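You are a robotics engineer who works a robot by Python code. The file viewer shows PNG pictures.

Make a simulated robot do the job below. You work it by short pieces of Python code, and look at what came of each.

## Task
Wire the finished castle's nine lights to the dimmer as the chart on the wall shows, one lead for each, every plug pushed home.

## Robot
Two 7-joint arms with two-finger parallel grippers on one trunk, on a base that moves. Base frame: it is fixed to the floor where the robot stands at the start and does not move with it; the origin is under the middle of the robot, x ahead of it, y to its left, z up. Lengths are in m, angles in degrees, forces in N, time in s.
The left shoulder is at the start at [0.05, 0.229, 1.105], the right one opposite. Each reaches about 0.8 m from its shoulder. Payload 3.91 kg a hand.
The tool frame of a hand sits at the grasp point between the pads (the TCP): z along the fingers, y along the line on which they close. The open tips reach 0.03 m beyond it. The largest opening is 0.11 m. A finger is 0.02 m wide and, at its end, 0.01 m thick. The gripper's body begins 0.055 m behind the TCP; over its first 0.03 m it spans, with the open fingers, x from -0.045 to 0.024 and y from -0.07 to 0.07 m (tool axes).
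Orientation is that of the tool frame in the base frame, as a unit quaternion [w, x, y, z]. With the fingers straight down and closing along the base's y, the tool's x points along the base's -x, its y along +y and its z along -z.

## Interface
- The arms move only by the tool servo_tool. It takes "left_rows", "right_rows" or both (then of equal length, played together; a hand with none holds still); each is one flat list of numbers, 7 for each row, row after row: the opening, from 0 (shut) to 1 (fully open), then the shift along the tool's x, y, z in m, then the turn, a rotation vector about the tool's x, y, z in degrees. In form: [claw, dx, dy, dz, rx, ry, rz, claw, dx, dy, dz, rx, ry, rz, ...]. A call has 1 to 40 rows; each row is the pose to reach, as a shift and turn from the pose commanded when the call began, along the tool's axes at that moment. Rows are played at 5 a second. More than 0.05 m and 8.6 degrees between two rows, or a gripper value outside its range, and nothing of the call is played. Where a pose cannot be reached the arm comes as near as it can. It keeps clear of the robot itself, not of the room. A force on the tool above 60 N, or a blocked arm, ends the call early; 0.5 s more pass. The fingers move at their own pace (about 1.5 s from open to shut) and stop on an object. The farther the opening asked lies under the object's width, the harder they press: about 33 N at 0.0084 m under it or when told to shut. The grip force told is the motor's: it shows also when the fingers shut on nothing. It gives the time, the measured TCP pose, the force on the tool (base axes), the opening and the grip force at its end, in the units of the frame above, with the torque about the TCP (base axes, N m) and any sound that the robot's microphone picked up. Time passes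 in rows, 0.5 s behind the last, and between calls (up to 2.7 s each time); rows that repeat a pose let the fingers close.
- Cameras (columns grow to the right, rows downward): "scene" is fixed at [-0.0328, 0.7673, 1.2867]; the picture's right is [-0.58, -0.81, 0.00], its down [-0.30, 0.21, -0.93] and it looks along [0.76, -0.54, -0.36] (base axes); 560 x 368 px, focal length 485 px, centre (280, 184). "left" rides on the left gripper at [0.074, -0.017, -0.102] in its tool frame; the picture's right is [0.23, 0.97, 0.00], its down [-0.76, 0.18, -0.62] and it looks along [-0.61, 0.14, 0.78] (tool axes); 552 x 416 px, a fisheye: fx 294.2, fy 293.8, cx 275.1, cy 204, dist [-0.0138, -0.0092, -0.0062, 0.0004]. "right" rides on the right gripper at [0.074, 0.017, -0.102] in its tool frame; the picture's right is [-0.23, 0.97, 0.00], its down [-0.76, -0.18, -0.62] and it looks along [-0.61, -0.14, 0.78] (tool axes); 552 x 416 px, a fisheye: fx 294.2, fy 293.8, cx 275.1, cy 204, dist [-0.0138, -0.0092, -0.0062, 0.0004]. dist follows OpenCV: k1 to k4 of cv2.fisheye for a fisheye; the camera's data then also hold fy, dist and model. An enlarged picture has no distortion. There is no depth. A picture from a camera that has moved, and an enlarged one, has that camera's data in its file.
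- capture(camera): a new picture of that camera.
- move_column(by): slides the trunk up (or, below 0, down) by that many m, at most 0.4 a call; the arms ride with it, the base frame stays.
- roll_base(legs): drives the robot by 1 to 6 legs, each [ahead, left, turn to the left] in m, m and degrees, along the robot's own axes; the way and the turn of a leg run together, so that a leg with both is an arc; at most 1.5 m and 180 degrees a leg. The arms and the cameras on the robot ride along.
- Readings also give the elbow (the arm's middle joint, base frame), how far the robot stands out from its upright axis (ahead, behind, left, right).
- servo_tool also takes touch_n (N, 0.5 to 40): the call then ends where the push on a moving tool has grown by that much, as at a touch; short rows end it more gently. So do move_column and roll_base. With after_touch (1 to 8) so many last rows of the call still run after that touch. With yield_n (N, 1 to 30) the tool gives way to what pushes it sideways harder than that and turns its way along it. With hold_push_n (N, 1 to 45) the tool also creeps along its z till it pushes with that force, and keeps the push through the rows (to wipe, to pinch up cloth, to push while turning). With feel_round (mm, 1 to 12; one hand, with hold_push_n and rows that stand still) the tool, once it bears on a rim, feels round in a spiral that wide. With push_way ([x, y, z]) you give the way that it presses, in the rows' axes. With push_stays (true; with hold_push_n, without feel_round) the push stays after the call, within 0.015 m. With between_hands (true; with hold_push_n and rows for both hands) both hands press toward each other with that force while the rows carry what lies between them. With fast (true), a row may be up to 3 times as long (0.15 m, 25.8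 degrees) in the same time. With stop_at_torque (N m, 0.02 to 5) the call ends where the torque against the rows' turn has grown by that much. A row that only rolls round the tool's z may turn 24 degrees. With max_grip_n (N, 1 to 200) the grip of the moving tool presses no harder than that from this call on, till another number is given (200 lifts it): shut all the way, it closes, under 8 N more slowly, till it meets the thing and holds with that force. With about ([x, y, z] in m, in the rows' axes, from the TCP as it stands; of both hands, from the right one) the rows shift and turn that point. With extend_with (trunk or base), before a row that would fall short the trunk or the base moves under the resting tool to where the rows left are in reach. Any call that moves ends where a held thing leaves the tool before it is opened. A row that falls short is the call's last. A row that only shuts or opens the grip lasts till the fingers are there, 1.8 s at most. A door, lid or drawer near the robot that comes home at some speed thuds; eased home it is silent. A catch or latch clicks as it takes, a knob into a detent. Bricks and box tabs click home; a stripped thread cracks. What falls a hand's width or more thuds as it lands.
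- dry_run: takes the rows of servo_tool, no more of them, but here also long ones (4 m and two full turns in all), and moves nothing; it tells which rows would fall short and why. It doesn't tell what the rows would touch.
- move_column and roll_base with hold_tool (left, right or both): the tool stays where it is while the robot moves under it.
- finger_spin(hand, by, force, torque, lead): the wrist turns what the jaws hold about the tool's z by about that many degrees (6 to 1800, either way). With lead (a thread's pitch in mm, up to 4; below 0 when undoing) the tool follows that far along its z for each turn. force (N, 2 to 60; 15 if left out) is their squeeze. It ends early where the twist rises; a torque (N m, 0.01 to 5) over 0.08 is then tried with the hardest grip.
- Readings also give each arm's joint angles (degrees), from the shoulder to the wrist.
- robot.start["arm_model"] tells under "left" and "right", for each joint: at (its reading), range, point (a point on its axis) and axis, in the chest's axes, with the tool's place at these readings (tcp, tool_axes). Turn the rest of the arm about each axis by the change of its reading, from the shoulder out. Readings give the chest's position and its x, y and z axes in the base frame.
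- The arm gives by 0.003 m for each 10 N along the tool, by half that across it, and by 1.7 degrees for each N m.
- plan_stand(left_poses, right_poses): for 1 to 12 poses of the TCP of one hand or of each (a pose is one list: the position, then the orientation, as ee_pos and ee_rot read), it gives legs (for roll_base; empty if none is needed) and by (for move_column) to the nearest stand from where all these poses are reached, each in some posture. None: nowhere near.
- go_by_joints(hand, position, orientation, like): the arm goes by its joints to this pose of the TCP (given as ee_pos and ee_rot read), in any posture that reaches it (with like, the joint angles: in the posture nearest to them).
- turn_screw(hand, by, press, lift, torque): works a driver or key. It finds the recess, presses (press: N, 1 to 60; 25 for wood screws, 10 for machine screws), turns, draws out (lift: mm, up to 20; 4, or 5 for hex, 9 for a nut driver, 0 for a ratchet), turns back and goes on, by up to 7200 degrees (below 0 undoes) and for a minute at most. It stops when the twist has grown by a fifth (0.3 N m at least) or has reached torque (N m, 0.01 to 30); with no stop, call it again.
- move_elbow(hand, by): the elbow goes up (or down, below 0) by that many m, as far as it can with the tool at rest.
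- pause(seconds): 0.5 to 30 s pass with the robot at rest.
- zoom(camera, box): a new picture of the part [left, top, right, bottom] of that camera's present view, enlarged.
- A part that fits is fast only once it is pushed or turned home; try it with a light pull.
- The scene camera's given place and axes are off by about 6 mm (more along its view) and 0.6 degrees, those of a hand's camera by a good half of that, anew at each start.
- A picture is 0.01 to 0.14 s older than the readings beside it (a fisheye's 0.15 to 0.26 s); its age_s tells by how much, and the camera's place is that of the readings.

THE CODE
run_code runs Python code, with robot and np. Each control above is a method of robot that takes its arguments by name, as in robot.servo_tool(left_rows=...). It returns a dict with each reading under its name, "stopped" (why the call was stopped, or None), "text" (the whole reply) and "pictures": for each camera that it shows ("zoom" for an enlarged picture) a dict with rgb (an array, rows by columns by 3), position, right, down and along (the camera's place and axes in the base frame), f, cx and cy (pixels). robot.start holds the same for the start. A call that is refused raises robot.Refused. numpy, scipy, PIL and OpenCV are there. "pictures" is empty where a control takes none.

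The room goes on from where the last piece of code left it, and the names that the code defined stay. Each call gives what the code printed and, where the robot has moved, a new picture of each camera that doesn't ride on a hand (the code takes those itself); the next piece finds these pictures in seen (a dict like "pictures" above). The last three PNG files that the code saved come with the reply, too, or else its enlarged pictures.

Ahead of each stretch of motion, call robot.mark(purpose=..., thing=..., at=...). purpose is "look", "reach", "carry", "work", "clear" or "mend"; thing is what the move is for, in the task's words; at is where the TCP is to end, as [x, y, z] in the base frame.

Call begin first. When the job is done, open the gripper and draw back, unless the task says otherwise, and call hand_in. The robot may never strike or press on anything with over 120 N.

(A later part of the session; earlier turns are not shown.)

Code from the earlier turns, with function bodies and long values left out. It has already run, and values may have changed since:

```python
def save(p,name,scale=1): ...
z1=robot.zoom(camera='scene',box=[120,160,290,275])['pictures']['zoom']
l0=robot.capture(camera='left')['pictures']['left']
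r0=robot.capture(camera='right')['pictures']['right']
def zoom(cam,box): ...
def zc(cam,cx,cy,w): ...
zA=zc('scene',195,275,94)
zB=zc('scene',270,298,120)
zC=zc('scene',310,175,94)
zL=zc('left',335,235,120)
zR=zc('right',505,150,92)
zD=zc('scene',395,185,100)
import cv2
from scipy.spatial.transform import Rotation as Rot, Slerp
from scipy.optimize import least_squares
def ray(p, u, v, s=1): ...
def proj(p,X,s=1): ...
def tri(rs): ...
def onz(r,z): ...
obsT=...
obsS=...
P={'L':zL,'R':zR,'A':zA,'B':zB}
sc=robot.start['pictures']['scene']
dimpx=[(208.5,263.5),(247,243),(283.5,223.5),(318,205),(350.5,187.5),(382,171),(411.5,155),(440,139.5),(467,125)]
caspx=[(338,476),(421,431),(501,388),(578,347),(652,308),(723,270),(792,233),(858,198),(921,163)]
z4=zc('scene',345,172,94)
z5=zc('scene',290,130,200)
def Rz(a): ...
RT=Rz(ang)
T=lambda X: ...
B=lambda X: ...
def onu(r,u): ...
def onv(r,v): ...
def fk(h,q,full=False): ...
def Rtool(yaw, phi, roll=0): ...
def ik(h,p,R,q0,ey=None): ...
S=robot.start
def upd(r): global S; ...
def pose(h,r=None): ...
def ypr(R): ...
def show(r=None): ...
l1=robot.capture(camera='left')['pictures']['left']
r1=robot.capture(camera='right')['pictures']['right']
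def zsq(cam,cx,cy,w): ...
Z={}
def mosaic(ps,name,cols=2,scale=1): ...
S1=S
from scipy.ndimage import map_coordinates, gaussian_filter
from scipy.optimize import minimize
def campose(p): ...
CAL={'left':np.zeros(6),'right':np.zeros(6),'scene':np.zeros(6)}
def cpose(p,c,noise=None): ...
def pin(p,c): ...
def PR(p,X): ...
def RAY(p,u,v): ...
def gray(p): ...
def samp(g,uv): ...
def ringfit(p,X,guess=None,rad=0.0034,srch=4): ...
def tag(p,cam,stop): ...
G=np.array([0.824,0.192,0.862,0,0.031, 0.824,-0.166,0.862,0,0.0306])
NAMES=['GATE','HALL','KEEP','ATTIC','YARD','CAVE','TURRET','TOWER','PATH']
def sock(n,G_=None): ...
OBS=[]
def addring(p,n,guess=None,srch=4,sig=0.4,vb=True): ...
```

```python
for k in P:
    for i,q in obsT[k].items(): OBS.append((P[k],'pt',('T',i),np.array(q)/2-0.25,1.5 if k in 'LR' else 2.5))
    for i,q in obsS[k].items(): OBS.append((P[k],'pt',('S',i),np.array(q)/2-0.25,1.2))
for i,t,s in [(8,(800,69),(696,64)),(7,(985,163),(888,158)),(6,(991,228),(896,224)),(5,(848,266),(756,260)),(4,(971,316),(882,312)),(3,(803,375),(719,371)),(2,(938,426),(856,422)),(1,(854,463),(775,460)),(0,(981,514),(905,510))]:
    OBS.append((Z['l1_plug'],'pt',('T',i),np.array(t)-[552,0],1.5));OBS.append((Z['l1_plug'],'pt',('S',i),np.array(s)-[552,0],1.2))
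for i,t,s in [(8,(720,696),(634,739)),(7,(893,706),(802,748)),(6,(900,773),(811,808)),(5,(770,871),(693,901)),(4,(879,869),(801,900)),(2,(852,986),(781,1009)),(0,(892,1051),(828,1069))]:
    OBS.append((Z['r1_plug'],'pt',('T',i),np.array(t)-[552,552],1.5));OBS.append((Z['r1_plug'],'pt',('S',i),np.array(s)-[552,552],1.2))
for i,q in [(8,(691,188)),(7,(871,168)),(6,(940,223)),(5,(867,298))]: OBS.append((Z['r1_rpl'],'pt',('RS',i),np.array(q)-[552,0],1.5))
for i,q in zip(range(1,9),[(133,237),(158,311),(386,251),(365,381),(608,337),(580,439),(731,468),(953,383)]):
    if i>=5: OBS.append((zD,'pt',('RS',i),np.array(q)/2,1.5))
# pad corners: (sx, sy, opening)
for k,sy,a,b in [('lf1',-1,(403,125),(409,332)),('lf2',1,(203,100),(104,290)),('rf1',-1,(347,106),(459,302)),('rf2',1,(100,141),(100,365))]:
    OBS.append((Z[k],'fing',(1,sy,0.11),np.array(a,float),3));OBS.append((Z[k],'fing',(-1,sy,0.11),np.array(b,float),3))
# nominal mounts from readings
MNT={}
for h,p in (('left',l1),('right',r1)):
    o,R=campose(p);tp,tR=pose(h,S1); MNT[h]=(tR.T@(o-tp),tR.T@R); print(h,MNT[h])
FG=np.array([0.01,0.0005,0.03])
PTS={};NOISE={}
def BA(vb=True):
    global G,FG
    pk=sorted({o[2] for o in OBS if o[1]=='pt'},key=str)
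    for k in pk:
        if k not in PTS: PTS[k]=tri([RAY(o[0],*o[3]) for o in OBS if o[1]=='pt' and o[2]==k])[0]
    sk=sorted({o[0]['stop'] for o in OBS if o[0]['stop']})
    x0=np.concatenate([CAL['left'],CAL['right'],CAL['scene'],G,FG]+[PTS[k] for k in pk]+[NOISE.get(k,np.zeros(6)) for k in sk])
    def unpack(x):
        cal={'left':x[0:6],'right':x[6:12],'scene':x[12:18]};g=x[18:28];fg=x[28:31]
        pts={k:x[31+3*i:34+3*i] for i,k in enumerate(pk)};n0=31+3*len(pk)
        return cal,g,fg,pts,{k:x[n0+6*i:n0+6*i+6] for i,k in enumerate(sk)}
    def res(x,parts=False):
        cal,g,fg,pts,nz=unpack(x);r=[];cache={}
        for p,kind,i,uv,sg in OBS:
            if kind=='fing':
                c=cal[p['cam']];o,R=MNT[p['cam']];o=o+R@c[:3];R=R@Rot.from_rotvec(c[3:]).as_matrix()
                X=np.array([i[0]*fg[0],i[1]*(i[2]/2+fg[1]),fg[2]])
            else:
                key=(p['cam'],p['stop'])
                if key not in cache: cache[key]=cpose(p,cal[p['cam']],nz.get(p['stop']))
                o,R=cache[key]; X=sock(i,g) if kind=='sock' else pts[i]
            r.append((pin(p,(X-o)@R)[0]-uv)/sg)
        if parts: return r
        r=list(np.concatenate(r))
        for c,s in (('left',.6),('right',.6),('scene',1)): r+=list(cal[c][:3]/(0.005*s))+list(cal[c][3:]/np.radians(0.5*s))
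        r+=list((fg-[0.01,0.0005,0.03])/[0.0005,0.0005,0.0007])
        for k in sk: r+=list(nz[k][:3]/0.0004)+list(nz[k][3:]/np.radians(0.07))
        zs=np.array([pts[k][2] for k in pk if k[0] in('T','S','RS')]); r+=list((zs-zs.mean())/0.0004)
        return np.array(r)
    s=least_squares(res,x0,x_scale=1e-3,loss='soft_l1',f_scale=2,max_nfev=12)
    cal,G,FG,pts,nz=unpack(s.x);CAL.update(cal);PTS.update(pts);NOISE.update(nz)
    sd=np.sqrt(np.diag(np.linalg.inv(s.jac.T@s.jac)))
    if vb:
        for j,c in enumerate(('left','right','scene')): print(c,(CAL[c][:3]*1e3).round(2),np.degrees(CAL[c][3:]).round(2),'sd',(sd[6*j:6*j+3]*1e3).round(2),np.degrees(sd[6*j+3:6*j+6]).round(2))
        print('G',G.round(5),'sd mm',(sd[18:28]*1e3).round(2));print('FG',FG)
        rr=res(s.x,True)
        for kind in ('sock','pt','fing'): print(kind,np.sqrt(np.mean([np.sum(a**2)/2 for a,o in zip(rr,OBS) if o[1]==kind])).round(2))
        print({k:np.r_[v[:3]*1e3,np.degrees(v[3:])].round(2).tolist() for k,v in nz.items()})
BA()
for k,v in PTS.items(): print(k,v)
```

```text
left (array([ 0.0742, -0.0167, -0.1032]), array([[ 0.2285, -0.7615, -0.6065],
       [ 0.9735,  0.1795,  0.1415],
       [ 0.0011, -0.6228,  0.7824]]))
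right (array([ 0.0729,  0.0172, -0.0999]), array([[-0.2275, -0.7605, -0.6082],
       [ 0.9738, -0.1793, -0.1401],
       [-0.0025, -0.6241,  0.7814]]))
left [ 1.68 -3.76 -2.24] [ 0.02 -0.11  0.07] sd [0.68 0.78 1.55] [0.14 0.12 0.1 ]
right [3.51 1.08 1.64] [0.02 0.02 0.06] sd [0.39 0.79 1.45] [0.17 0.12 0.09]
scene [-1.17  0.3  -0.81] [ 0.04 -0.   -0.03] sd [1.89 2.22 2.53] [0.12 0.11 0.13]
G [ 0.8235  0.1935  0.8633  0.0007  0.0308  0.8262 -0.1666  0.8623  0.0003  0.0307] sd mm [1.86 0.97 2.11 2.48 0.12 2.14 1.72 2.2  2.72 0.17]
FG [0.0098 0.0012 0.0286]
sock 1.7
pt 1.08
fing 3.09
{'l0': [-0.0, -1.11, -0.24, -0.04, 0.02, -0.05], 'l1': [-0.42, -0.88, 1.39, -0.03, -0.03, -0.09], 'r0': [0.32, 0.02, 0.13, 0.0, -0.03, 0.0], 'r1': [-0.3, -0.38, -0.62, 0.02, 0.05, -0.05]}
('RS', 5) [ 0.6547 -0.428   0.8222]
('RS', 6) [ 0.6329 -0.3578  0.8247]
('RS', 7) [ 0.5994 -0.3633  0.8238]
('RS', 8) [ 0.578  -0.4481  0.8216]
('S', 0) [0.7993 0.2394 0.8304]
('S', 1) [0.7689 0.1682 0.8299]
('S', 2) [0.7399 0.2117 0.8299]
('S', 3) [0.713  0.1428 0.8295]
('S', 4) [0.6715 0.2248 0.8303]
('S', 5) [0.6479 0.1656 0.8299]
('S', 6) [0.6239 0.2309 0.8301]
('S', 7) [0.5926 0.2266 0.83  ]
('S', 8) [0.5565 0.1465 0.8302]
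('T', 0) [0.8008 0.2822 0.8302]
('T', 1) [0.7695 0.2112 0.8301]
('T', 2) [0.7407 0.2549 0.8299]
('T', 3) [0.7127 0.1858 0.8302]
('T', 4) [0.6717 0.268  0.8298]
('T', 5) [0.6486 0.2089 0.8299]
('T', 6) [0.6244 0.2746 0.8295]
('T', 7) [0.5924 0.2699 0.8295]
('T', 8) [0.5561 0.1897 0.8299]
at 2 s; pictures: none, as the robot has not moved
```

```python
print(l0['position'],l1['position'],r0['position'],r1['position'])
a=robot.capture(camera='right'); print(a['text']); print(a['pictures']['right']['position'])
import inspect
def BA(vb=True,nfev=100,ps=0.0004,rs=0.05):
    global G,FG
    pk=sorted({o[2] for o in OBS if o[1]=='pt'},key=str)
    for k in pk:
        if k not in PTS: PTS[k]=tri([RAY(o[0],*o[3]) for o in OBS if o[1]=='pt' and o[2]==k])[0]
    sk=sorted({o[0]['stop'] for o in OBS if o[0]['stop']})
    x0=np.concatenate([CAL['left'],CAL['right'],CAL['scene'],G,FG]+[PTS[k] for k in pk]+[NOISE.get(k,np.zeros(6)) for k in sk])
    groups={}
    for o in OBS: groups.setdefault((id(o[0]),o[1]),[]).append(o)
    groups=[(g[0][0],g[0][1],[o[2] for o in g],np.array([o[3] for o in g]),np.array([o[4] for o in g])[:,None],campose(g[0][0])) for g in groups.values()]
    def unpack(x):
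        cal={'left':x[0:6],'right':x[6:12],'scene':x[12:18]};g=x[18:28];fg=x[28:31]
        pts={k:x[31+3*i:34+3*i] for i,k in enumerate(pk)};n0=31+3*len(pk)
        return cal,g,fg,pts,{k:x[n0+6*i:n0+6*i+6] for i,k in enumerate(sk)}
    rod=lambda v: cv2.Rodrigues(np.ascontiguousarray(v))[0]
    def res(x,parts=False):
        cal,g,fg,pts,nz=unpack(x);r=[]
        for p,kind,ids,uv,sg,(o,R) in groups:
            c=cal[p['cam']]
            if kind=='fing':
                o,R=MNT[p['cam']]; X=np.array([[i[0]*fg[0],i[1]*(i[2]/2+fg[1]),fg[2]] for i in ids])
            else: X=np.array([sock(i,g) if kind=='sock' else pts[i] for i in ids])
            o=o+R@c[:3];R=R@rod(c[3:])
            if kind!='fing' and p['stop']:
                n=nz[p['stop']];o=o+n[:3];R=rod(n[3:])@R
            r.append(((pin(p,(X-o)@R)-uv)/sg).ravel())
        if parts: return r
        r=list(np.concatenate(r))
        for c,s in (('left',.6),('right',.6),('scene',1)): r+=list(cal[c][:3]/(0.005*s))+list(cal[c][3:]/np.radians(0.5*s))
        r+=list((fg-[0.01,0.0005,0.03])/[0.0005,0.0005,0.0007])
        for k in sk: r+=list(nz[k][:3]/ps)+list(nz[k][3:]/np.radians(rs))
        zs=np.array([pts[k][2] for k in pk if k[0] in('T','S','RS','RT')]); r+=list((zs-zs.mean())/0.0004)
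        return np.array(r)
    s=least_squares(res,x0,x_scale=1e-3,max_nfev=nfev)
    cal,G,FG,pts,nz=unpack(s.x);CAL.update(cal);PTS.update(pts);NOISE.update(nz)
    sd=np.sqrt(np.diag(np.linalg.inv(s.jac.T@s.jac)))
    if vb:
        print('cost',s.cost,len(s.fun),s.nfev)
        for j,c in enumerate(('left','right','scene')): print(c,(CAL[c][:3]*1e3).round(2),np.degrees(CAL[c][3:]).round(2),'sd',(sd[6*j:6*j+3]*1e3).round(2),np.degrees(sd[6*j+3:6*j+6]).round(2))
        print('G',G.round(5),'sd mm',(sd[18:28]*1e3).round(2));print('FG',FG)
        rr=res(s.x,True)
        print([(g[0]['cam'][0],g[0]['stop'],g[1],float(np.sqrt(np.mean(a**2)).round(1))) for a,g in zip(rr,groups)])
        print({k:np.r_[v[:3]*1e3,np.degrees(v[3:])].round(2).tolist() for k,v in nz.items()})
Rn=lambda r,d,a: (lambda M:(lambda U,_,V:U@V)(*np.linalg.svd(M)))(np.stack([r,d,a],1))
Rm=Rn([0.228,0.9737,0],[-0.761,0.179,-0.6235],[-0.6074,0.141,0.7819])
MNT={'left':(np.array([0.074,-0.017,-0.102]),Rm),'right':(np.array([0.074,0.017,-0.102]),np.diag([1,-1,1.])@Rm@np.diag([-1,1,1.]))}
print(MNT)
BA()
for k,v in PTS.items():
    if k[0]=='RS':print(k,v)
```

```text
[0.1459 0.1702 1.2886] [0.2888 0.3732 1.2879] [ 0.2768 -0.0147  1.21  ] [0.4519 0.2152 1.2095]
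taken
[0.4519 0.2152 1.2095]
{'left': (array([ 0.074, -0.017, -0.102]), array([[ 0.2279, -0.7611, -0.6072],
       [ 0.9737,  0.1786,  0.1416],
       [ 0.0007, -0.6235,  0.7818]])), 'right': (array([ 0.074,  0.017, -0.102]), array([[-0.2279, -0.7611, -0.6072],
       [ 0.9737, -0.1786, -0.1416],
       [-0.0007, -0.6235,  0.7818]]))}
cost 43.70449385834401 351 5
left [ 3.79 -3.61 -2.19] [ 0.21 -0.26  0.09] sd [0.28 0.52 1.16] [0.1  0.08 0.08]
right [4.37 0.21 6.15] [ 0.11  0.13 -0.05] sd [0.27 0.54 1.12] [0.13 0.08 0.07]
scene [-6.39  9.67  1.24] [ 0.27  0.04 -0.31] sd [1.47 1.65 1.76] [0.08 0.09 0.08]
G [ 0.8262  0.1964  0.8567  0.0125  0.0312  0.8307 -0.166   0.8566  0.0117  0.0313] sd mm [1.43 0.65 1.56 1.73 0.08 1.6  1.24 1.61 1.95 0.13]
FG [0.0097 0.0008 0.0295]
[('s', None, 'sock', 0.3), ('s', None, 'sock', 0.2), ('r', 'r0', 'sock', 0.1), ('l', 'l1', 'sock', 0.2), ('r', 'r1', 'sock', 0.2), ('r', 'r1', 'sock', 0.2), ('l', 'l0', 'pt', 0.4), ('r', 'r0', 'pt', 0.5), ('s', None, 'pt', 0.5), ('s', None, 'pt', 0.5), ('l', 'l1', 'pt', 0.5), ('r', 'r1', 'pt', 0.7), ('r', 'r1', 'pt', 0.2), ('s', None, 'pt', 0.4), ('l', 'l1', 'fing', 0.5), ('l', 'l1', 'fing', 0.3), ('r', 'r1', 'fing', 0.5), ('r', 'r1', 'fing', 0.3)]
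{'l0': [-0.09, -0.22, -0.31, -0.04, 0.07, -0.03], 'l1': [0.34, 0.28, 0.22, 0.04, -0.07, 0.04], 'r0': [0.16, 0.02, -0.09, -0.02, -0.0, 0.02], 'r1': [-0.43, -0.12, 0.24, 0.01, 0.02, -0.02]}
('RS', 5) [ 0.6557 -0.4156  0.8236]
('RS', 6) [ 0.6354 -0.3497  0.8237]
('RS', 7) [ 0.6018 -0.3544  0.8236]
('RS', 8) [ 0.5799 -0.4354  0.8235]
at 2 s; pictures: none, as the robot has not moved
```

```python
Rd=Rz(np.radians(0.7))
ang=np.radians(20.0);RT=Rz(ang)
for k in PTS: PTS[k]=PTS[k]@Rd
for j in (0,5): G[j:j+3]=G[j:j+3]@Rd; G[j+3]-=np.radians(0.7)
BA(vb=False);print(G)
ZP=np.mean([v[2] for v in PTS.values()]);print('ZP',ZP)
def ONZ(p,u,v,z=None):
    o,d=RAY(p,u,v); z=ZP if z is None else z; return o+d*(z-o[2])/d[2]
RS={0:ONZ(zC,435,205)}
for i,q in zip(range(1,9),[(133,237),(158,311),(386,251),(365,381),(608,337),(580,439),(731,468),(953,383)]): RS[i]=ONZ(zD,q[0]/2,q[1]/2)
for i in range(9): print(i,PTS[('S',i)],RS[i])
print('right table edge',ONZ(zD,0,55,ZP-.0055),ONZ(zD,559,168,ZP-.0055))
def chest(r=None):
    r=r or S
    return T(r['chest position']), RT.T@np.array(r['chest axes']).T
c,Rc=chest()
q1,e,el=ik('right',Rc.T@(np.array([0.67,-0.29,0.99])-c),Rc.T@Rtool(-40,18),np.array([72,45,-68,85,62,-90,70.]))
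print(q1.round(0),e,Rc@el+c)
q0=np.array(S['right_joint angles'])
for s in np.linspace(0,1,9):
    t,Rt,pts=fk('right',q0+(q1-q0)*s,True);print(s,(Rc@t+c).round(3),'wrist',(Rc@pts[5]+c).round(3),'elbow',(Rc@pts[3]+c).round(3))
```

```text
[ 0.8286  0.1863  0.8567  0.0003  0.0312  0.8286 -0.1761  0.8566 -0.0006  0.0313]
ZP 0.8236379807009012
0 [0.8051 0.2324 0.8237] [ 0.7995 -0.3511  0.8236]
1 [0.7733 0.1609 0.8236] [ 0.7724 -0.4209  0.8236]
2 [0.7452 0.2052 0.8236] [ 0.7444 -0.3773  0.8236]
3 [0.7168 0.1361 0.8236] [ 0.7172 -0.4477  0.8236]
4 [0.677  0.2191 0.8238] [ 0.6853 -0.3632  0.8236]
5 [0.6524 0.1599 0.8237] [ 0.6502 -0.4228  0.8236]
6 [0.6292 0.2259 0.8237] [ 0.6311 -0.3579  0.8236]
7 [0.5975 0.222  0.8236] [ 0.5972 -0.3609  0.8236]
8 [0.5604 0.1417 0.8239] [ 0.5739 -0.4405  0.8236]
right table edge [ 0.8523 -0.5051  0.8181] [ 0.5559 -0.508   0.8181]
[  79.   56.  -63.  103.   70. -103.   71.] 1.756712565533262e-07 [ 0.3809 -0.4011  1.0774]
0.0 [0.568 0.017 1.109] wrist [0.568 0.018 1.299] elbow [ 0.501 -0.259  1.202]
0.125 [0.545 0.085 1.134] wrist [ 0.586 -0.016  1.289] elbow [ 0.496 -0.282  1.183]
0.25 [0.557 0.121 1.208] wrist [ 0.602 -0.05   1.277] elbow [ 0.487 -0.303  1.164]
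0.375 [0.618 0.104 1.285] wrist [ 0.615 -0.084  1.262] elbow [ 0.475 -0.324  1.145]
0.5 [0.711 0.034 1.317] wrist [ 0.624 -0.119  1.245] elbow [ 0.46  -0.342  1.128]
0.625 [ 0.792 -0.068  1.277] wrist [ 0.629 -0.153  1.227] elbow [ 0.443 -0.359  1.112]
0.75 [ 0.818 -0.169  1.178] wrist [ 0.632 -0.187  1.208] elbow [ 0.424 -0.375  1.098]
0.875 [ 0.772 -0.245  1.066] wrist [ 0.63  -0.22   1.189] elbow [ 0.403 -0.389  1.086]
1.0 [ 0.67 -0.29  0.99] wrist [ 0.625 -0.252  1.171] elbow [ 0.381 -0.401  1.077]
at 2 s; pictures: none, as the robot has not moved
```

```python
def quatB(R):
    q=Rot.from_matrix(RT@R).as_quat(); return [float(q[3]),float(q[0]),float(q[1]),float(q[2])]
fl=lambda x:[float(a) for a in x]
p=np.array([0.67,-0.29,0.99])
robot.mark(purpose='reach',thing='right plug of the first lead',at=fl(B(p)))
r=upd(robot.go_by_joints(hand='right',position=fl(B(p)),orientation=quatB(Rtool(-40,18)),like=fl(q1)))
show();print(r['stands out'])
r2=tag(robot.capture(camera='right')['pictures']['right'],'right','r2');save(r2,'a.png',2)
def camtool(p):
    o,R=campose(p);m,Rm_=MNT[p['cam']];Rt=R@Rm_.T;return o-Rt@m,Rt
print(camtool(r2)[0],ypr(camtool(r2)[1]))
```

```text
left [0.4749 0.2556 1.1848] ypr [-9.8 -0.  -0.1] open 0.1101 grip 0.2 F [ 0.1 -0.1 -0.2] elbow [0.5   0.529 1.255] q [131.8, 51.8, -72.2, 124.9, -36.1, 110.9, -91.7]
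right [ 0.6703 -0.2888  0.9906] ypr [-39.8  18.1  -0.1] open 0.1101 grip 0.1 F [ 0.3 -0.4  0.2] elbow [ 0.377 -0.4    1.082] q [79.0, 56.2, -64.4, 102.8, 69.6, -102.0, 70.5]
t 7.8 stopped None chest [0.2269 0.1093 1.1106] []
[0.552, 0.295, 0.526, 0.547]
[ 0.6708 -0.2917  0.9885] [-39.8385  18.1761  -0.1783]
at 8 s; pictures: scene, a.png
```

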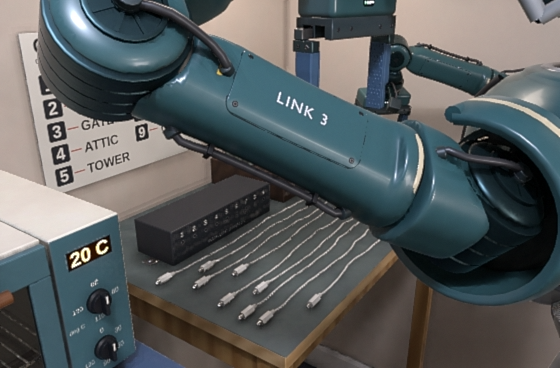

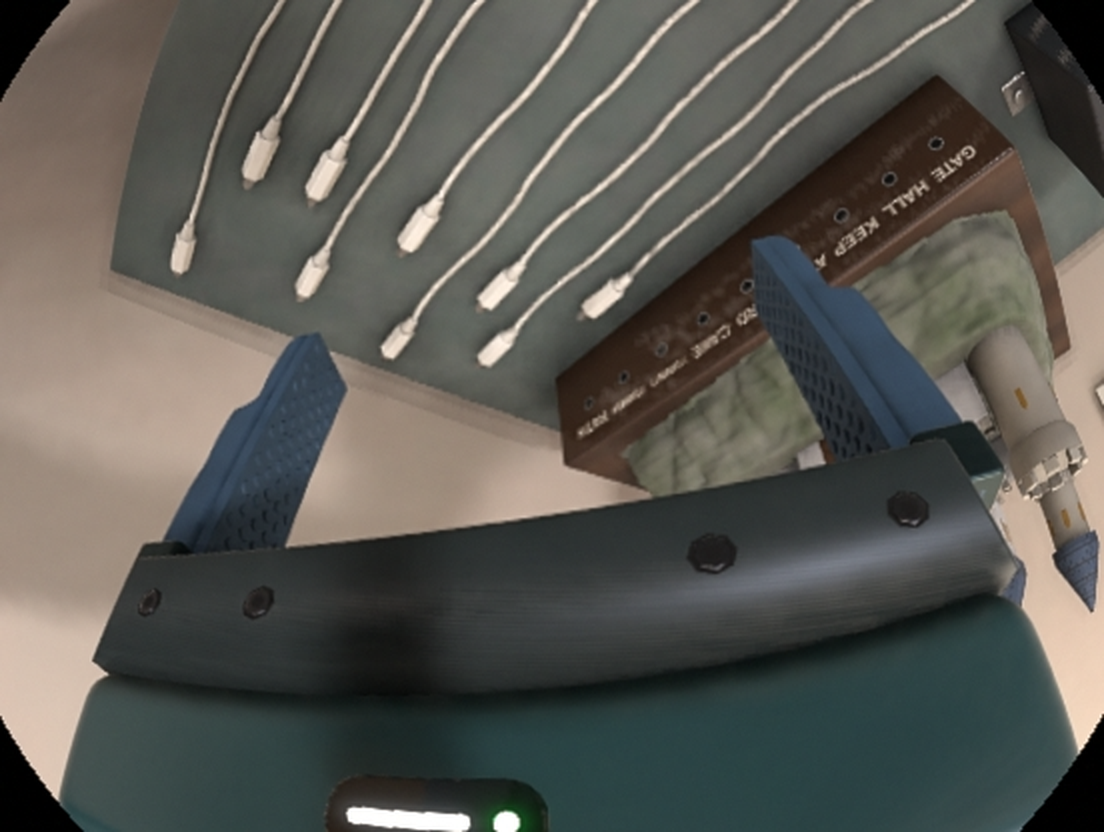

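```python
def rawpx(cam_pic,X): return PR(cam_pic,X)
def zat(raw,X,w):
    uv=PR(raw,X).mean(0); H,W=raw['rgb'].shape[:2]
    cx=np.clip(uv[0],w/2,W-w/2);cy=np.clip(uv[1],w/2,H-w/2)
    return tag(zsq(raw['cam'],cx,cy,w),raw['cam'],raw['stop'])
Z['r2_a']=zat(r2,sock('TURRET'),110);Z['r2_b']=zat(r2,sock('HALL'),90)
Z['r2_p1']=zat(r2,[RS[0],RS[3]],150);Z['r2_p2']=zat(r2,[RS[4],RS[8]],160)
for n in NAMES[5:]: addring(Z['r2_a'],n,srch=12)
for n in NAMES[:3]: addring(Z['r2_b'],n,srch=12)
mosaic([Z['r2_a'],Z['r2_b'],Z['r2_p1'],Z['r2_p2']],'a.png')
Z['r2_p4']=zat(r2,RS[4]+[0,-0.02,0],50);save(Z['r2_p4'],'b.png',2)
for k in ('r2_p1','r2_p2'): print(PR(Z[k],np.array([RS[i] for i in range(9)])).round(0).tolist())
```

```text
right r2 CAVE [365.2 211.9] 3.37 9.0
right r2 TURRET [250. 290.] -0.0 54.1
right r2 TOWER [162.3 366.1] 3.44 8.6
right r2 PATH [ 84.9 410.6] 3.21 6.8
right r2 GATE [357.  219.1] -0.0 68.8
right r2 HALL [218.3 332.7] 3.1 9.5
right r2 KEEP [ 80.2 412.5] 3.6 78.9
[[465.0, 258.0], [272.0, 347.0], [281.0, 235.0], [96.0, 332.0], [136.0, 108.0], [-73.0, 195.0], [-55.0, -23.0], [-212.0, -100.0], [-391.0, 106.0]]
[[727.0, 440.0], [598.0, 500.0], [604.0, 425.0], [481.0, 489.0], [507.0, 340.0], [368.0, 398.0], [380.0, 253.0], [275.0, 201.0], [155.0, 339.0]]
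at 8 s; pictures: a.png, b.png
```

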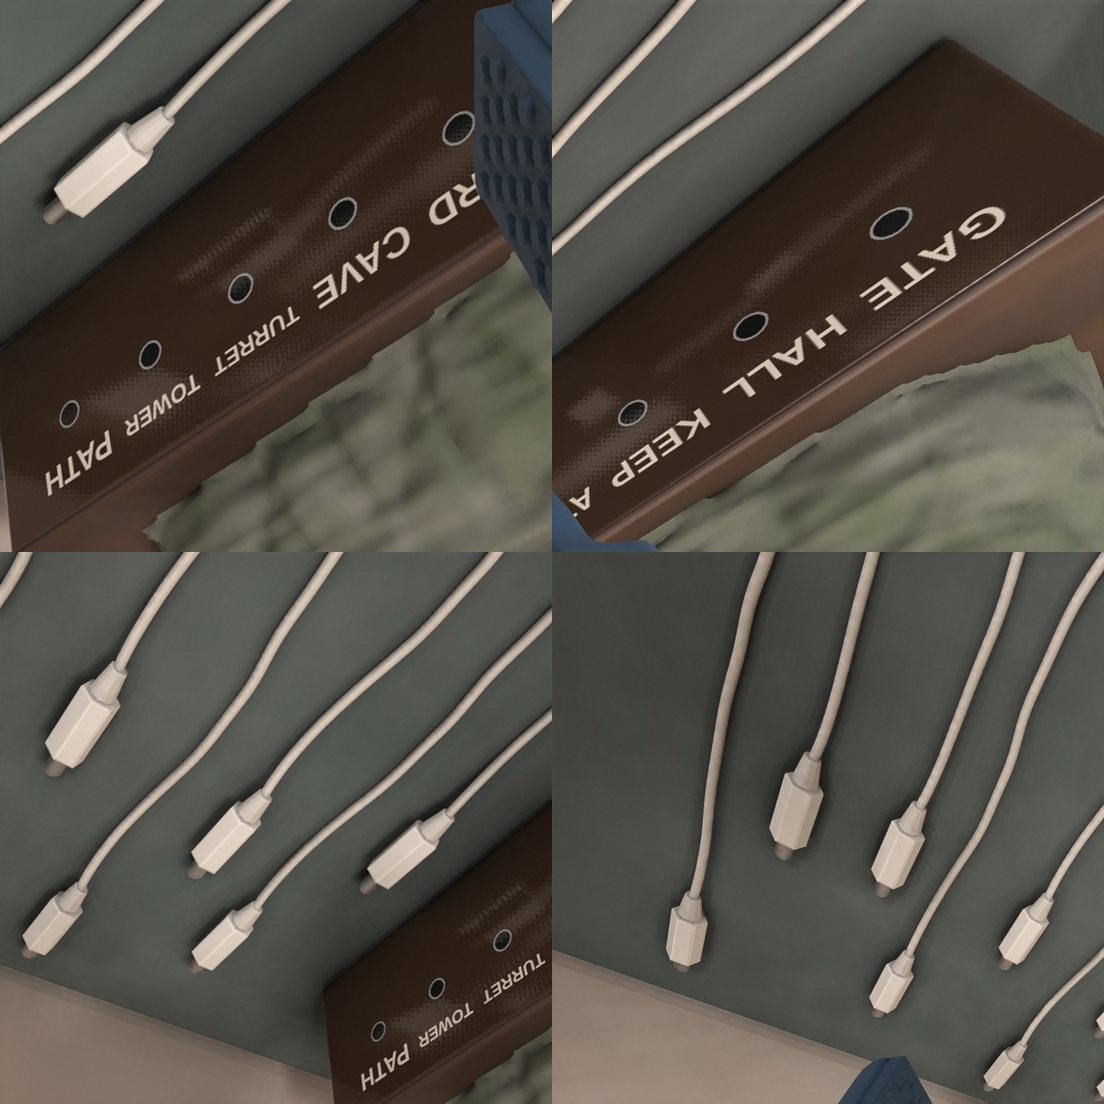

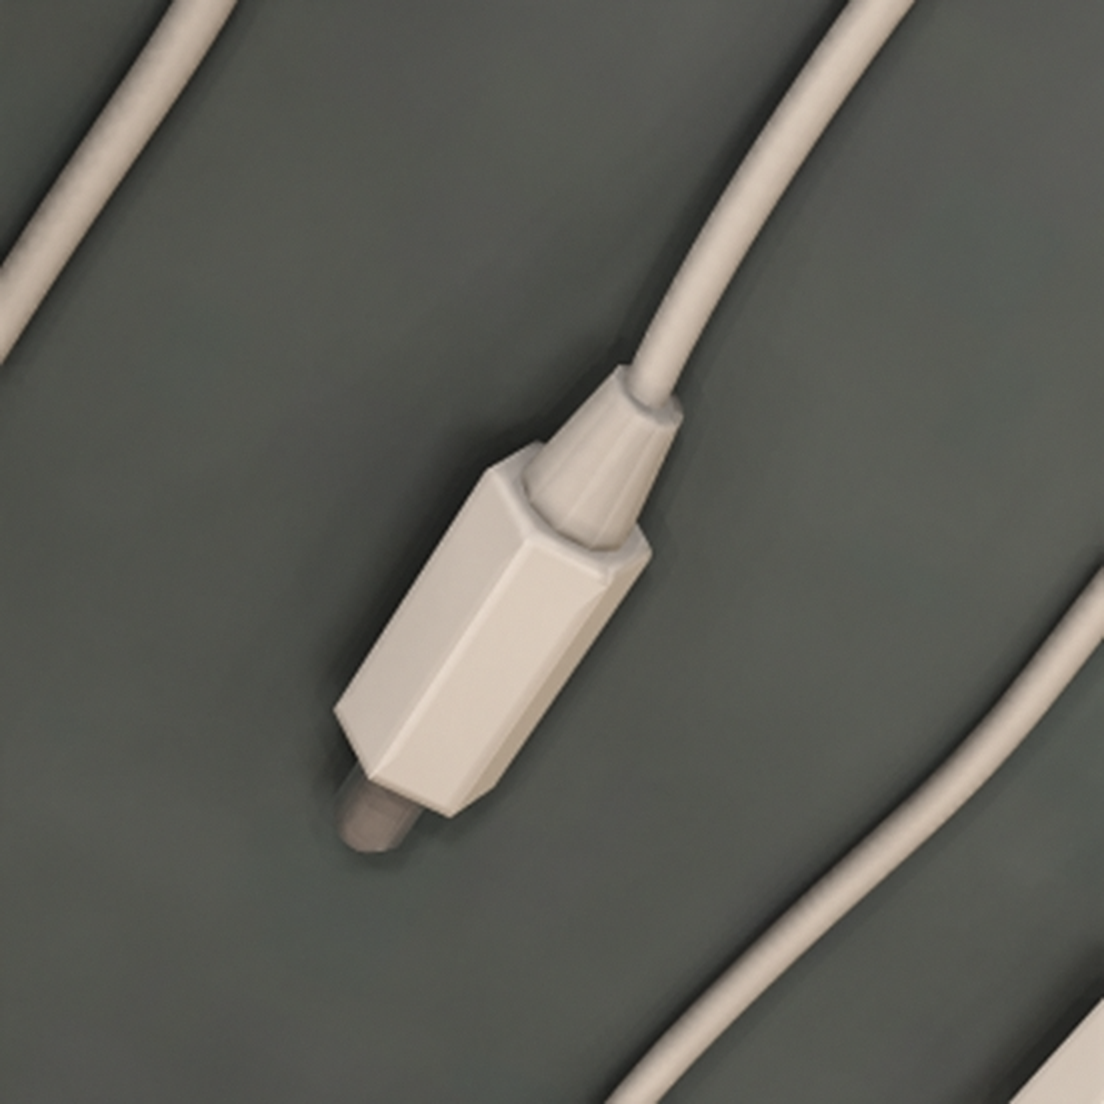

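```python
OBS[:]=[o for o in OBS if o[0]['stop']!='r2']
def ringfit(p,X,guess=None,rad=3.55,srch_mm=1.0):
    th=np.linspace(0,2*np.pi,64,endpoint=False); c0=PR(p,X)[0]
    C1=PR(p,X+np.stack([0*th,1e-3*np.cos(th),1e-3*np.sin(th)],1))-c0
    pm=np.linalg.norm(C1,axis=1).max()
    g=gaussian_filter(gray(p),max(0.6,pm*0.1)); g0=np.array(guess if guess is not None else c0,float)
    def sc_(x,r):
        x=np.atleast_2d(x); f=lambda r_: samp(g,(x[:,None,:]+C1[None]*r_).reshape(-1,2)).reshape(len(x),-1)
        d=f(r)-np.maximum(f(r-0.8),f(r+0.8)); return np.clip(d,-10,120).mean(1)
    a=np.arange(-srch_mm,srch_mm+1e-6,0.15)*pm; grid=np.stack(np.meshgrid(a,a),-1).reshape(-1,2)+g0
    x0=np.r_[grid[np.argmax(sc_(grid,rad))],rad]
    def sc2(x):
        f=lambda r_: samp(g,x[:2]+C1*r_)
        return -np.clip(f(x[2])-0.5*f(x[2]-0.8)-0.5*f(x[2]+0.8),-10,200).mean()+(1e3*(abs(x[2]-rad)-0.4) if abs(x[2]-rad)>0.4 else 0)
    s=minimize(sc2,x0,method='Nelder-Mead',options={'initial_simplex':np.vstack([x0,x0+np.diag([pm*.1,pm*.1,0.08])]),'xatol':0.01,'fatol':0.001})
    return s.x[:2],s.x[2],-s.fun,c0
def addring(p,n,guess=None,srch=1.0,sig=0.5,vb=True,minsc=15):
    c,r,s,c0=ringfit(p,sock(n),guess,srch_mm=srch)
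    if vb: print(p['cam'],p['stop'],n,c.round(1),'off',(c-c0).round(1),round(r,2),round(s,1))
    if s>minsc: OBS.append((p,'sock',n,c,sig))
for n in NAMES[5:]: addring(Z['r2_a'],n,srch=6)
for n in NAMES[:3]: addring(Z['r2_b'],n,srch=6)
for i,q in [(0,(450,261)),(1,(258,351)),(2,(267,240)),(3,(81,336)),(4,(120,114))]: OBS.append((Z['r2_p1'],'pt',('RS',i),np.array(q,float),1.5))
for i,q in [(5,(358,402)),(6,(369,253)),(7,(263,205)),(8,(142,345))]: OBS.append((Z['r2_p2'],'pt',('RS',i),np.array(q,float),1.5))
OBS.append((zC,'pt',('RS',0),np.array([435,205.]),1.5))
for i,q in zip(range(1,5),[(133,237),(158,311),(386,251),(365,381)]): OBS.append((zD,'pt',('RS',i),np.array(q)/2,1.5))
BA()
```

```text
right r2 CAVE [342.1 213.1] off [-17.7   0.4] 3.61 87.7
right r2 TURRET [240.1 288. ] off [-17.    0.8] 3.6 81.2
right r2 TOWER [149.7 354.3] off [-16.6   1.1] 3.61 77.3
right r2 PATH [ 68.9 413.6] off [-16.4   1.6] 3.62 65.0
right r2 GATE [338.5 223. ] off [-17.8   0.8] 3.57 96.3
right r2 HALL [198.2 325.9] off [-15.6   0.2] 3.58 89.6
right r2 KEEP [ 80.2 412.5] off [-13.9  -0.1] 3.59 79.0
cost 58.68373539625696 404 4
left [ 4.06 -3.29 -3.13] [ 0.31 -0.35  0.24] sd [0.26 0.51 1.06] [0.08 0.07 0.07]
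right [4.66 0.73 5.23] [0.3  0.02 0.05] sd [0.21 0.5  1.02] [0.08 0.06 0.06]
scene [-8.76  8.6   1.09] [ 0.22  0.3  -0.31] sd [1.28 1.43 1.36] [0.06 0.06 0.08]
G [ 0.8273  0.185   0.8569 -0.0035  0.0312  0.8258 -0.1772  0.857  -0.0055  0.0312] sd mm [1.02 0.54 1.23 1.45 0.05 0.91 0.7  1.21 1.4  0.07]
FG [0.0097 0.0013 0.0297]
[('s', None, 'sock', 0.3), ('s', None, 'sock', 0.3), ('r', 'r0', 'sock', 0.3), ('l', 'l1', 'sock', 0.2), ('r', 'r1', 'sock', 0.2), ('r', 'r1', 'sock', 0.3), ('l', 'l0', 'pt', 0.4), ('r', 'r0', 'pt', 0.5), ('s', None, 'pt', 0.5), ('s', None, 'pt', 0.5), ('l', 'l1', 'pt', 0.5), ('r', 'r1', 'pt', 0.7), ('r', 'r1', 'pt', 0.4), ('s', None, 'pt', 0.4), ('l', 'l1', 'fing', 0.4), ('l', 'l1', 'fing', 0.3), ('r', 'r1', 'fing', 0.7), ('r', 'r1', 'fing', 0.4), ('r', 'r2', 'sock', 0.4), ('r', 'r2', 'sock', 0.5), ('r', 'r2', 'pt', 0.2), ('r', 'r2', 'pt', 0.5), ('s', None, 'pt', 0.4)]
{'l0': [-0.12, -0.13, -0.3, -0.02, 0.07, -0.02], 'l1': [0.44, 0.21, 0.21, 0.04, -0.07, 0.0], 'r0': [-0.04, -0.07, -0.16, -0.03, 0.01, 0.03], 'r1': [-0.78, -0.49, 0.38, -0.04, 0.04, -0.09], 'r2': [0.47, 0.44, -0.08, 0.06, -0.04, 0.06]}
at 8 s; pictures: none, as the robot has not moved
```

```python
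ZP=np.mean([v[2] for v in PTS.values()]);print(ZP)
SH=np.array([0.0245,0.0068,0.0108,0.0047,0.0028,0.0082,0.00275]) # body length, corner radius, sleeve length, sleeve radii, pin length, pin radius
def Rplug(yaw,pitch=0,roll=0): return Rot.from_euler('ZYX',[yaw,-pitch,roll]).as_matrix()
def plugparts(X,R,sh=None):
    sh=SH if sh is None else sh
    def ring(a,r,n):
        t=np.arange(n)*2*np.pi/n; return np.stack([a+0*t,r*np.cos(t),r*np.sin(t)],1)
    body=np.vstack([ring(0,sh[1],6),ring(-sh[0],sh[1],6)])
    slv=np.vstack([ring(-sh[0],sh[3],16),ring(-sh[0]-sh[2],sh[4],16)])
    pn=np.vstack([ring(0,sh[6],16),ring(sh[5]-0.002,sh[6],16),ring(sh[5],sh[6]*0.55,16)])
    return [X+a@R.T for a in (body,slv,pn)]
def sdpoly(uv,pts):
    h=cv2.convexHull(uv.astype(np.float32),returnPoints=False).ravel(); q=uv[h]
    e=np.roll(q,-1,0)-q; n=np.stack([e[:,1],-e[:,0]],1); n/=np.linalg.norm(n,axis=1)[:,None]+1e-12
    if ((q.mean(0)-q[0])@n[0])>0: n=-n
    return (pts@n.T-(q*n).sum(1)).max(1)
def white(p,lo=None):
    g=p['rgb'].astype(float); m=g.min(2)
    return m
def fitplug(p,x0,fn,thr=None,prior=None,occl=False,vb=False,band=(3.0,1.2,0.7)):
    # fn(x)->(X,R,sh); silhouette fit of body and sleeve
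    m=white(p);H,W=m.shape;x=np.array(x0,float)
    for it,bmm in enumerate(band):
        X,R,sh=fn(x);parts=[PR(p,a) for a in plugparts(X,R,sh)]
        pm=np.linalg.norm(PR(p,X+R[:,1]*1e-3)-PR(p,X)); pm=max(pm,np.linalg.norm(PR(p,X+R[:,2]*1e-3)-PR(p,X)))
        al=np.vstack(parts);lo=np.clip(al.min(0)-pm*5,0,[W-1,H-1]).astype(int);hi=np.clip(al.max(0)+pm*5,0,[W-1,H-1]).astype(int)
        st=max(1,int(pm/4))
        pts=np.stack(np.meshgrid(np.arange(lo[0],hi[0],st),np.arange(lo[1],hi[1],st)),-1).reshape(-1,2)
        sd=np.minimum(sdpoly(parts[0],pts),sdpoly(parts[1],pts))
        s_=SH if sh is None else sh
        cab=PR(p,np.array([X+R@[a,b,c] for a in (-s_[0]-s_[2]+0.001,-s_[0]-s_[2]-0.01) for b,c in ((.002,0),(-.002,0),(0,.002),(0,-.002))]))
        sel=(np.abs(sd)<bmm*pm)&(sdpoly(cab,pts)>0.3*pm)
        if it>0: sel&=~((sdpoly(parts[2],pts)<0.2*pm)&(sd>0.35*pm))
        col=p['rgb'][pts[:,1],pts[:,0]].astype(float); val=m[pts[:,1],pts[:,0]]
        if occl is not False: sel&=~occl[pts[:,1],pts[:,0]]
        fg=np.percentile(val[(sd<0)&sel],60); bg=np.percentile(val[(sd>0)&sel],40)
        t=thr or (0.55*bg+0.45*fg); w=np.clip((val[sel]-t)/(0.3*(fg-bg))+0.5,0,1); q=pts[sel]
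        soft=max(0.5,bmm*pm*0.25) if it<len(band)-1 else max(0.5,0.08*pm)
        def res(x):
            X,R,sh=fn(x);a=plugparts(X,R,sh)
            sd=np.minimum(sdpoly(PR(p,a[0]),q),sdpoly(PR(p,a[1]),q))
            r=1/(1+np.exp(np.clip(sd/soft,-30,30)))-w
            return np.r_[r,prior(x)] if prior else r
        s=least_squares(res,x,x_scale=1.0,diff_step=None,max_nfev=30); x=s.x
    return x,float(np.sqrt(np.mean(s.fun**2)))
def drawplug(p,X,R,sh=None,img=None,scale=1,col=(255,0,0)):
    img=cv2.resize(p['rgb'],None,fx=scale,fy=scale,interpolation=cv2.INTER_CUBIC) if img is None else img
    a=[(PR(p,b)+0.5)*scale-0.5 for b in plugparts(X,R,sh)]
    for b in a:
        h=cv2.convexHull(b.astype(np.float32)); cv2.polylines(img,[(h*16).astype(np.int32)],True,col,1,cv2.LINE_AA,4)
    b=a[0]
    for i in (1,2):
        cv2.line(img,tuple((b[i]*16).astype(int).tolist()),tuple((b[i+6]*16).astype(int).tolist()),(0,160,255),1,cv2.LINE_AA,4)
    return img
ims=[]
for p,key,yaw in [(Z['r2_p4'],('RS',4),-90),(Z['r2_p1'],('RS',2),-90),(Z['r2_p2'],('RS',7),-90),(Z['l1_plug'],('S',7),90)]:
    X0=PTS[key]+[0,np.sign(yaw)*0.0353,0]
    fn=lambda x:(X0+[x[0]*1e-3,x[1]*1e-3,0],Rplug(np.radians(yaw+x[2])),np.r_[SH[:5]+x[3:8]*1e-3,SH[5:]])
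    x,e=fitplug(p,np.zeros(8),fn);print(key,x.round(2),e,fn(x)[2])
    ims.append(drawplug(p,*fn(x)))
mosaic(ims,'a.png')
```

```text
0.8240743114216807
('RS', 4) [-0.22 -0.64  0.95 -0.88 -0.76 11.96 -0.43 -2.85] 0.27273569486900645 [ 0.0236  0.006   0.0228  0.0043 -0.0001  0.0082  0.0027]
('RS', 2) [-0.51 -1.13  0.6  -1.48 -0.75 12.74 -0.39 -2.8 ] 0.31753926260425325 [0.023  0.006  0.0235 0.0043 0.     0.0082 0.0027]
('RS', 7) [-1.83 -0.7  -0.51 -0.62 -0.72 -0.69 -0.57 -0.11] 0.20033099725608275 [0.0239 0.0061 0.0101 0.0041 0.0027 0.0082 0.0027]
('S', 7) [-0.84 -1.19 -1.43 -0.17 -0.76 13.38 -0.93 -2.79] 0.3358843946741496 [0.0243 0.006  0.0242 0.0038 0.     0.0082 0.0027]
at 8 s; pictures: a.png
```

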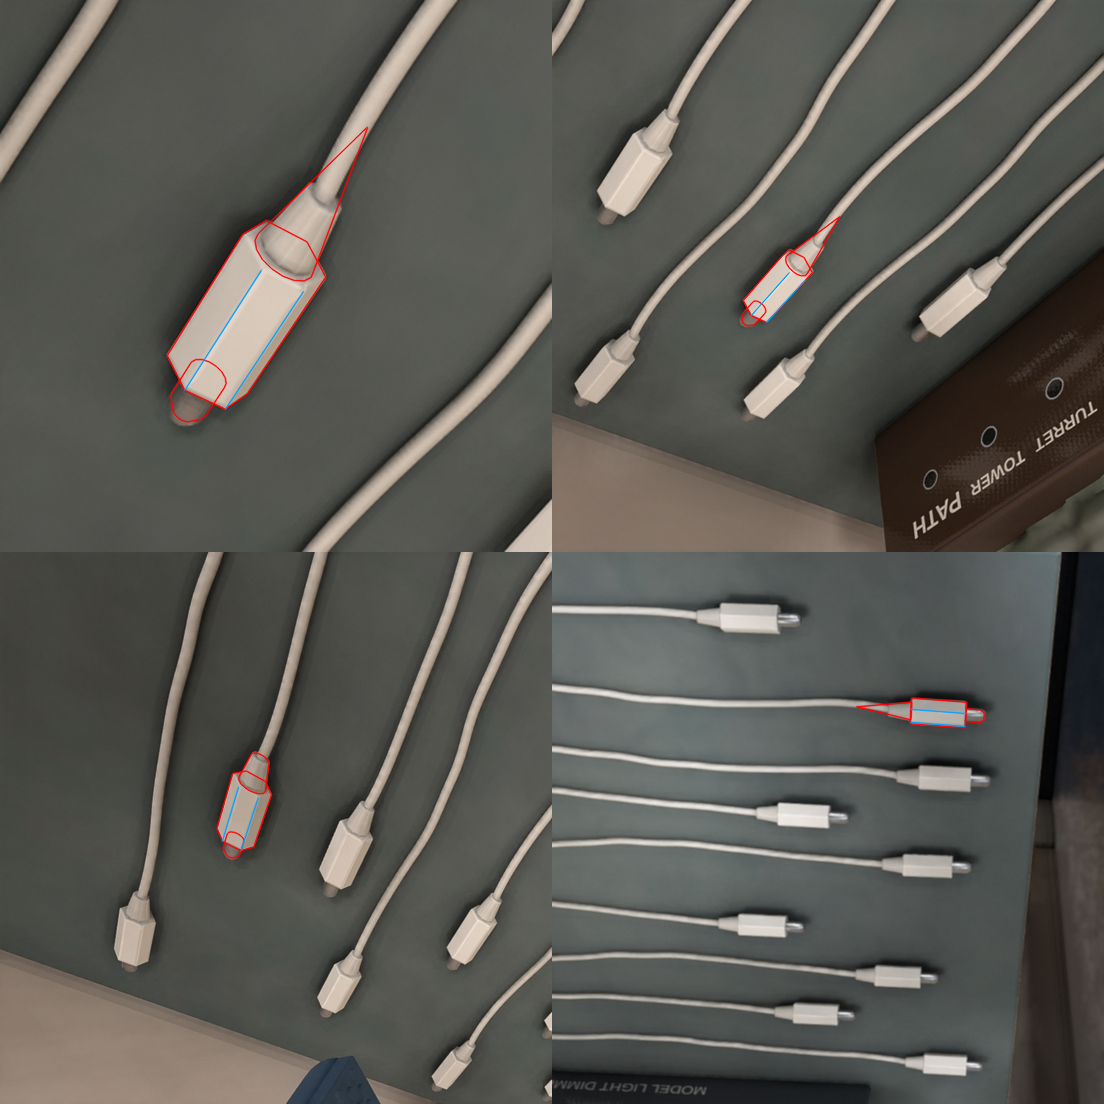

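```python
SH=np.array([0.024,0.006,0.010,0.0042,0.0026,0.009,0.0026])
def unpin(p,u,v):
    if p.get('model')=='fisheye':
        K=np.array([[p['f'],0,p['cx']],[0,p['fy'],p['cy']],[0,0,1]])
        x,y=cv2.fisheye.undistortPoints(np.array([[[u,v]]],float),K,np.array(p['dist'],float))[0,0]
    else: x=(u-p['cx'])/p['f']; y=(v-p['cy'])/p['f']
    d=np.array([x,y,1.]);return d/np.linalg.norm(d)
def RAY(p,u,v):
    o,R=cpose(p,CAL[p['cam']]); return o,R@unpin(p,u,v)
def mount(h):
    o,R=MNT[h];c=CAL[h];return o+R@c[:3],R@Rot.from_rotvec(c[3:]).as_matrix()
o,R=mount('right')
for q in [(938,440),(140,558),(1018,565),(94,660),(1000,597),(105,677),(1075,760),(60,830)]:
    d=R@unpin(r2,q[0]/2,q[1]/2);print(q,o+d*(0.024-o[0])/d[0])
tag(sc,'scene',None)
def ONU(p,u,v,U):
    o,d=RAY(p,u,v);return o+d*(U-o[0])/d[0]
ztop=ONU(zC,125,189,G[5])[2];print('castle base top',ztop,'dimmer top',ONU(z1,169,231,G[0]),ONU(z1,487,73,G[0]))
print('rock foot',[ONZ(Z['r2_a'],*q,ztop) for q in [(145,532),(257,443),(372,355),(510,252)]],[ONZ(Z['r2_b'],*q,ztop) for q in [(112,527),(270,425),(385,368),(517,337)]])
X,e=tri([RAY(r2,1052/2,468/2),RAY(z5,506/2,312/2)]);print('FL tower top',X,e)
X,e=tri([RAY(r2,1092/2,608/2),RAY(z5,277/2,132/2)]);print('BL tower tip',X,e)
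for k in (0,1,2,3):
    X0=PTS[('RS',k)]+[0,-0.034,0];fn=lambda x:(X0+[x[0]*1e-3,x[1]*1e-3,0],Rplug(np.radians(-90+x[2])),None)
    x,e=fitplug(Z['r2_p1'],np.zeros(3),fn);print(k,fn(x)[0],x,e)
for k in (0,1,2,3):
    X0=PTS[('S',k)]+[0,0.034,0];fn=lambda x:(X0+[x[0]*1e-3,x[1]*1e-3,0],Rplug(np.radians(90+x[2])),None)
    x,e=fitplug(Z['l1_plug'],np.zeros(3),fn);print(k,fn(x)[0],x,e)
```

```text
(938, 440) [ 0.024   0.0539 -0.058 ]
(140, 558) [ 0.024  -0.0527 -0.0574]
(1018, 565) [ 0.024   0.0547 -0.0761]
(94, 660) [ 0.024 -0.053 -0.076]
(1000, 597) [ 0.024   0.0511 -0.0786]
(105, 677) [ 0.024  -0.0487 -0.0783]
(1075, 760) [ 0.024   0.0526 -0.0969]
(60, 830) [ 0.024  -0.0494 -0.1028]
castle base top 0.8874643271178161 dimmer top [0.8273 0.2126 0.8887] [ 0.8273 -0.0898  0.8871]
rock foot [array([ 0.8457, -0.4277,  0.8875]), array([ 0.8391, -0.3814,  0.8875]), array([ 0.8345, -0.3427,  0.8875]), array([ 0.8306, -0.3045,  0.8875])] [array([ 0.8367, -0.2495,  0.8875]), array([ 0.8363, -0.2103,  0.8875]), array([ 0.8416, -0.1879,  0.8875]), array([ 0.8582, -0.1669,  0.8875])]
FL tower top [ 0.8808 -0.2099  0.9983] [1.5, 1.5]
BL tower tip [ 1.0061 -0.2108  1.0626] [1.1, 1.1]
0 [ 0.7954 -0.3891  0.824 ] [-0.9138 -2.0932 -0.4397] 0.23519281711205167
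1 [ 0.7686 -0.4604  0.824 ] [-0.227  -3.4704 -0.1187] 0.22488210592233643
2 [ 0.7408 -0.4159  0.824 ] [-0.6978 -2.5766 -0.2922] 0.227591438469475
3 [ 0.7123 -0.4855  0.824 ] [-1.2236 -1.5083 -0.2937] 0.22164721942119345
0 [0.8038 0.2651 0.8241] [-0.084  -0.0933 -1.3833] 0.3165827272279992
1 [0.7713 0.194  0.824 ] [-0.5642  0.0019 -0.6965] 0.29105422949508647
2 [0.7432 0.2383 0.824 ] [-0.666   0.0322 -0.1033] 0.27713856909286333
3 [0.7146 0.169  0.824 ] [-0.6886 -0.3098 -0.3945] 0.2861664592775346
at 8 s; pictures: none, as the robot has not moved
```

```python
from scipy.interpolate import PchipInterpolator
PHI=14.0
H2=('left','right')
CMD={'left':np.array([0.4749,0.2556,1.185,-9.75,0,0,0.11]),'right':np.array([0.67,-0.29,0.99,-40,18,0,0.11])} # u v z yaw phi roll opening
def Rk(k): return Rtool(k[3],k[4],k[5])
def plan(keys,v=0.04,w=7.4,hold=0,acc=3,nmin=2):
    hs=list(keys); K={h:np.vstack([CMD[h]]+[np.array(k,float) for k in keys[h]]) for h in hs}
    n=len(K[hs[0]])
    def step(a,b,h): return max(np.linalg.norm(a[:3]-b[:3])/v,np.linalg.norm(a[3:6]-b[3:6])/w,abs(a[6]-b[6])/0.016)
    kn=np.r_[0,np.cumsum([max(1e-3,max(step(K[h][i],K[h][i+1],h) for h in hs))**0.8 for i in range(n-1)])]
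    s=np.linspace(0,kn[-1],400); Q={h:(PchipInterpolator(kn,K[h])(s)) for h in hs}
    L=np.r_[0,np.cumsum([max(step(Q[h][i],Q[h][i+1],h) for h in hs) for i in range(399)])+np.arange(1,400)*1e-9]
    N=max(nmin,int(np.ceil(L[-1]))+acc-1)
    sp=np.minimum(1,np.minimum(np.arange(1,N+1),np.arange(N,0,-1))/acc); t=np.cumsum(sp)/sp.sum()*L[-1]
    out={h:np.stack([np.interp(t,L,Q[h][:,j]) for j in range(7)],1) for h in hs}
    for h in hs: out[h]=np.vstack([out[h]]+[out[h][-1:]]*hold)
    return out
def rows(path):
    kw={}
    for h,A in path.items():
        R0=Rk(CMD[h]);r=[]
        for k in A: r+=[float(np.clip(k[6]/0.11,0,1)),*fl(R0.T@(k[:3]-CMD[h][:3])),*fl(Rot.from_matrix(R0.T@Rk(k)).as_rotvec(degrees=True))]
        kw[h+'_rows']=r
    return kw
LOG=[]
def play(path,vb=True,**kw):
    r=upd(robot.servo_tool(**rows(path),**kw))
    for h,A in path.items(): CMD[h]=A[-1].copy()
    if vb: brief()
    return r
def brief():
    for h in H2:
        p,R=pose(h)
        print(h[0],p,'d',((p-CMD[h][:3])*1e3).round(1),(ypr(R)-CMD[h][3:6]).round(1),'op',S[h+'_opening'],'gr',S[h+'_finger_force'],'F',T(S[h+'_ft_force']).round(1),'elb',T(S[h+'_elbow']).round(3),'q',np.round(S[h+'_joint angles']).astype(int).tolist())
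    known=('clock','left_','right_','trunk travel','robot x','stands out','chest')
    print('t',S['clock'],'stopped',S['stopped'],'chest z',S['chest position'][2],[l for l in S['text'].split('\n') if not l.startswith(known)])
def mark(purpose,thing,k): robot.mark(purpose=purpose,thing=thing,at=fl(B(np.array(k[:3]))))
ZT=ZP-0.0052
def graspkey(X,yaw,op,clr=0.0008,back=0.003,phi=None):
    phi=PHI if phi is None else phi; f=np.radians(phi);a=np.array([np.cos(np.radians(yaw)),np.sin(np.radians(yaw)),0])
    tip=np.array(X)-a*(back+0.01*np.cos(f)); tip[2]=ZT+clr+0.01*np.sin(f)
    return np.r_[tip-0.03*Rtool(yaw,phi)[:,2],yaw,phi,0,op]
def up(k,dz,du=0,dv=0,op=None):
    k=np.array(k,float).copy();k[:3]+=[du,dv,dz]
    if op is not None:k[6]=op
    return k
gl=graspkey([0.7713,0.194,0],90,0.028);gr=graspkey([0.7686,-0.4604,0],-90,0.028);print(gl,gr)
path=plan({'left':[np.r_[0.70,0.19,1.0,65,11,0,0.04],up(gl,0.03)],'right':[np.r_[0.735,-0.39,0.94,-76,15,0,0.04],up(gr,0.03)]})
print(len(path['left']));print(robot.dry_run(**rows(path))['text'])
```

```text
[ 0.7713  0.174   0.8512 90.     14.      0.      0.028 ] [  0.7686  -0.4404   0.8512 -90.      14.       0.       0.028 ]
16
every row is in reach
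at 8 s; pictures: scene
```

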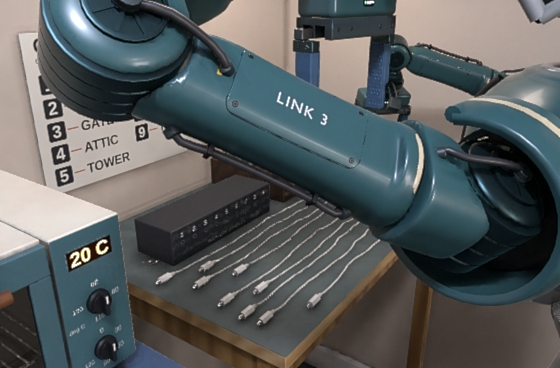

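```python
mark('reach','both plugs of the first lead',gr)
play(path)
NS=[2]
RAW={}
def look(hs=H2):
    NS[0]+=1
    for h in hs:
        RAW[h]=tag(robot.capture(camera=h)['pictures'][h],h,h[0]+str(NS[0]))
        p,R=camtool(RAW[h]);pr,Rr=pose(h)
        LOG.append((h,RAW[h]['stop'],CMD[h].copy(),p,R,pr,Rr))
        print(RAW[h]['stop'],'cam-cmd',((p-CMD[h][:3])*1e3).round(1),(ypr(R)-CMD[h][3:6]).round(2),'read-cam in tool',((pr-p)@R*1e3).round(1))
look()
save(RAW['left'],'a.png',2);save(RAW['right'],'b.png',2)
```

```text
l [0.7716 0.1744 0.8814] d [0.3 0.4 0.2] [ 0.2 -0.1  0. ] op 0.0276 gr 0.0 F [ 0.2 -0.3  0.1] elb [0.619 0.377 1.144] q [98, 22, -111, 78, -85, 87, -27]
r [ 0.7694 -0.4398  0.8808] d [ 0.8  0.7 -0.4] [-0.1 -0.  -0.1] op 0.0276 gr 0.0 F [-0.6  0.2 -0.1] elb [ 0.48  -0.315  1.064] q [79, 32, -66, 32, 56, -89, 79]
t 11.7 stopped None chest z 1.1085 ["left joints allow a turn about the tool's z of: [140.0, -200.0]", "right joints allow a turn about the tool's z of: [90.0, -250.0]"]
l3 cam-cmd [ 0.6 -0.1  1.1] [ 0.22 -0.18  0.09] read-cam in tool [-0.2  0.3  0.9]
r3 cam-cmd [ 0.6 -1.3 -1.1] [-0.07 -0.07 -0.29] read-cam in tool [ 1.8  0.2 -1.2]
at 12 s; pictures: scene, a.png, b.png
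```

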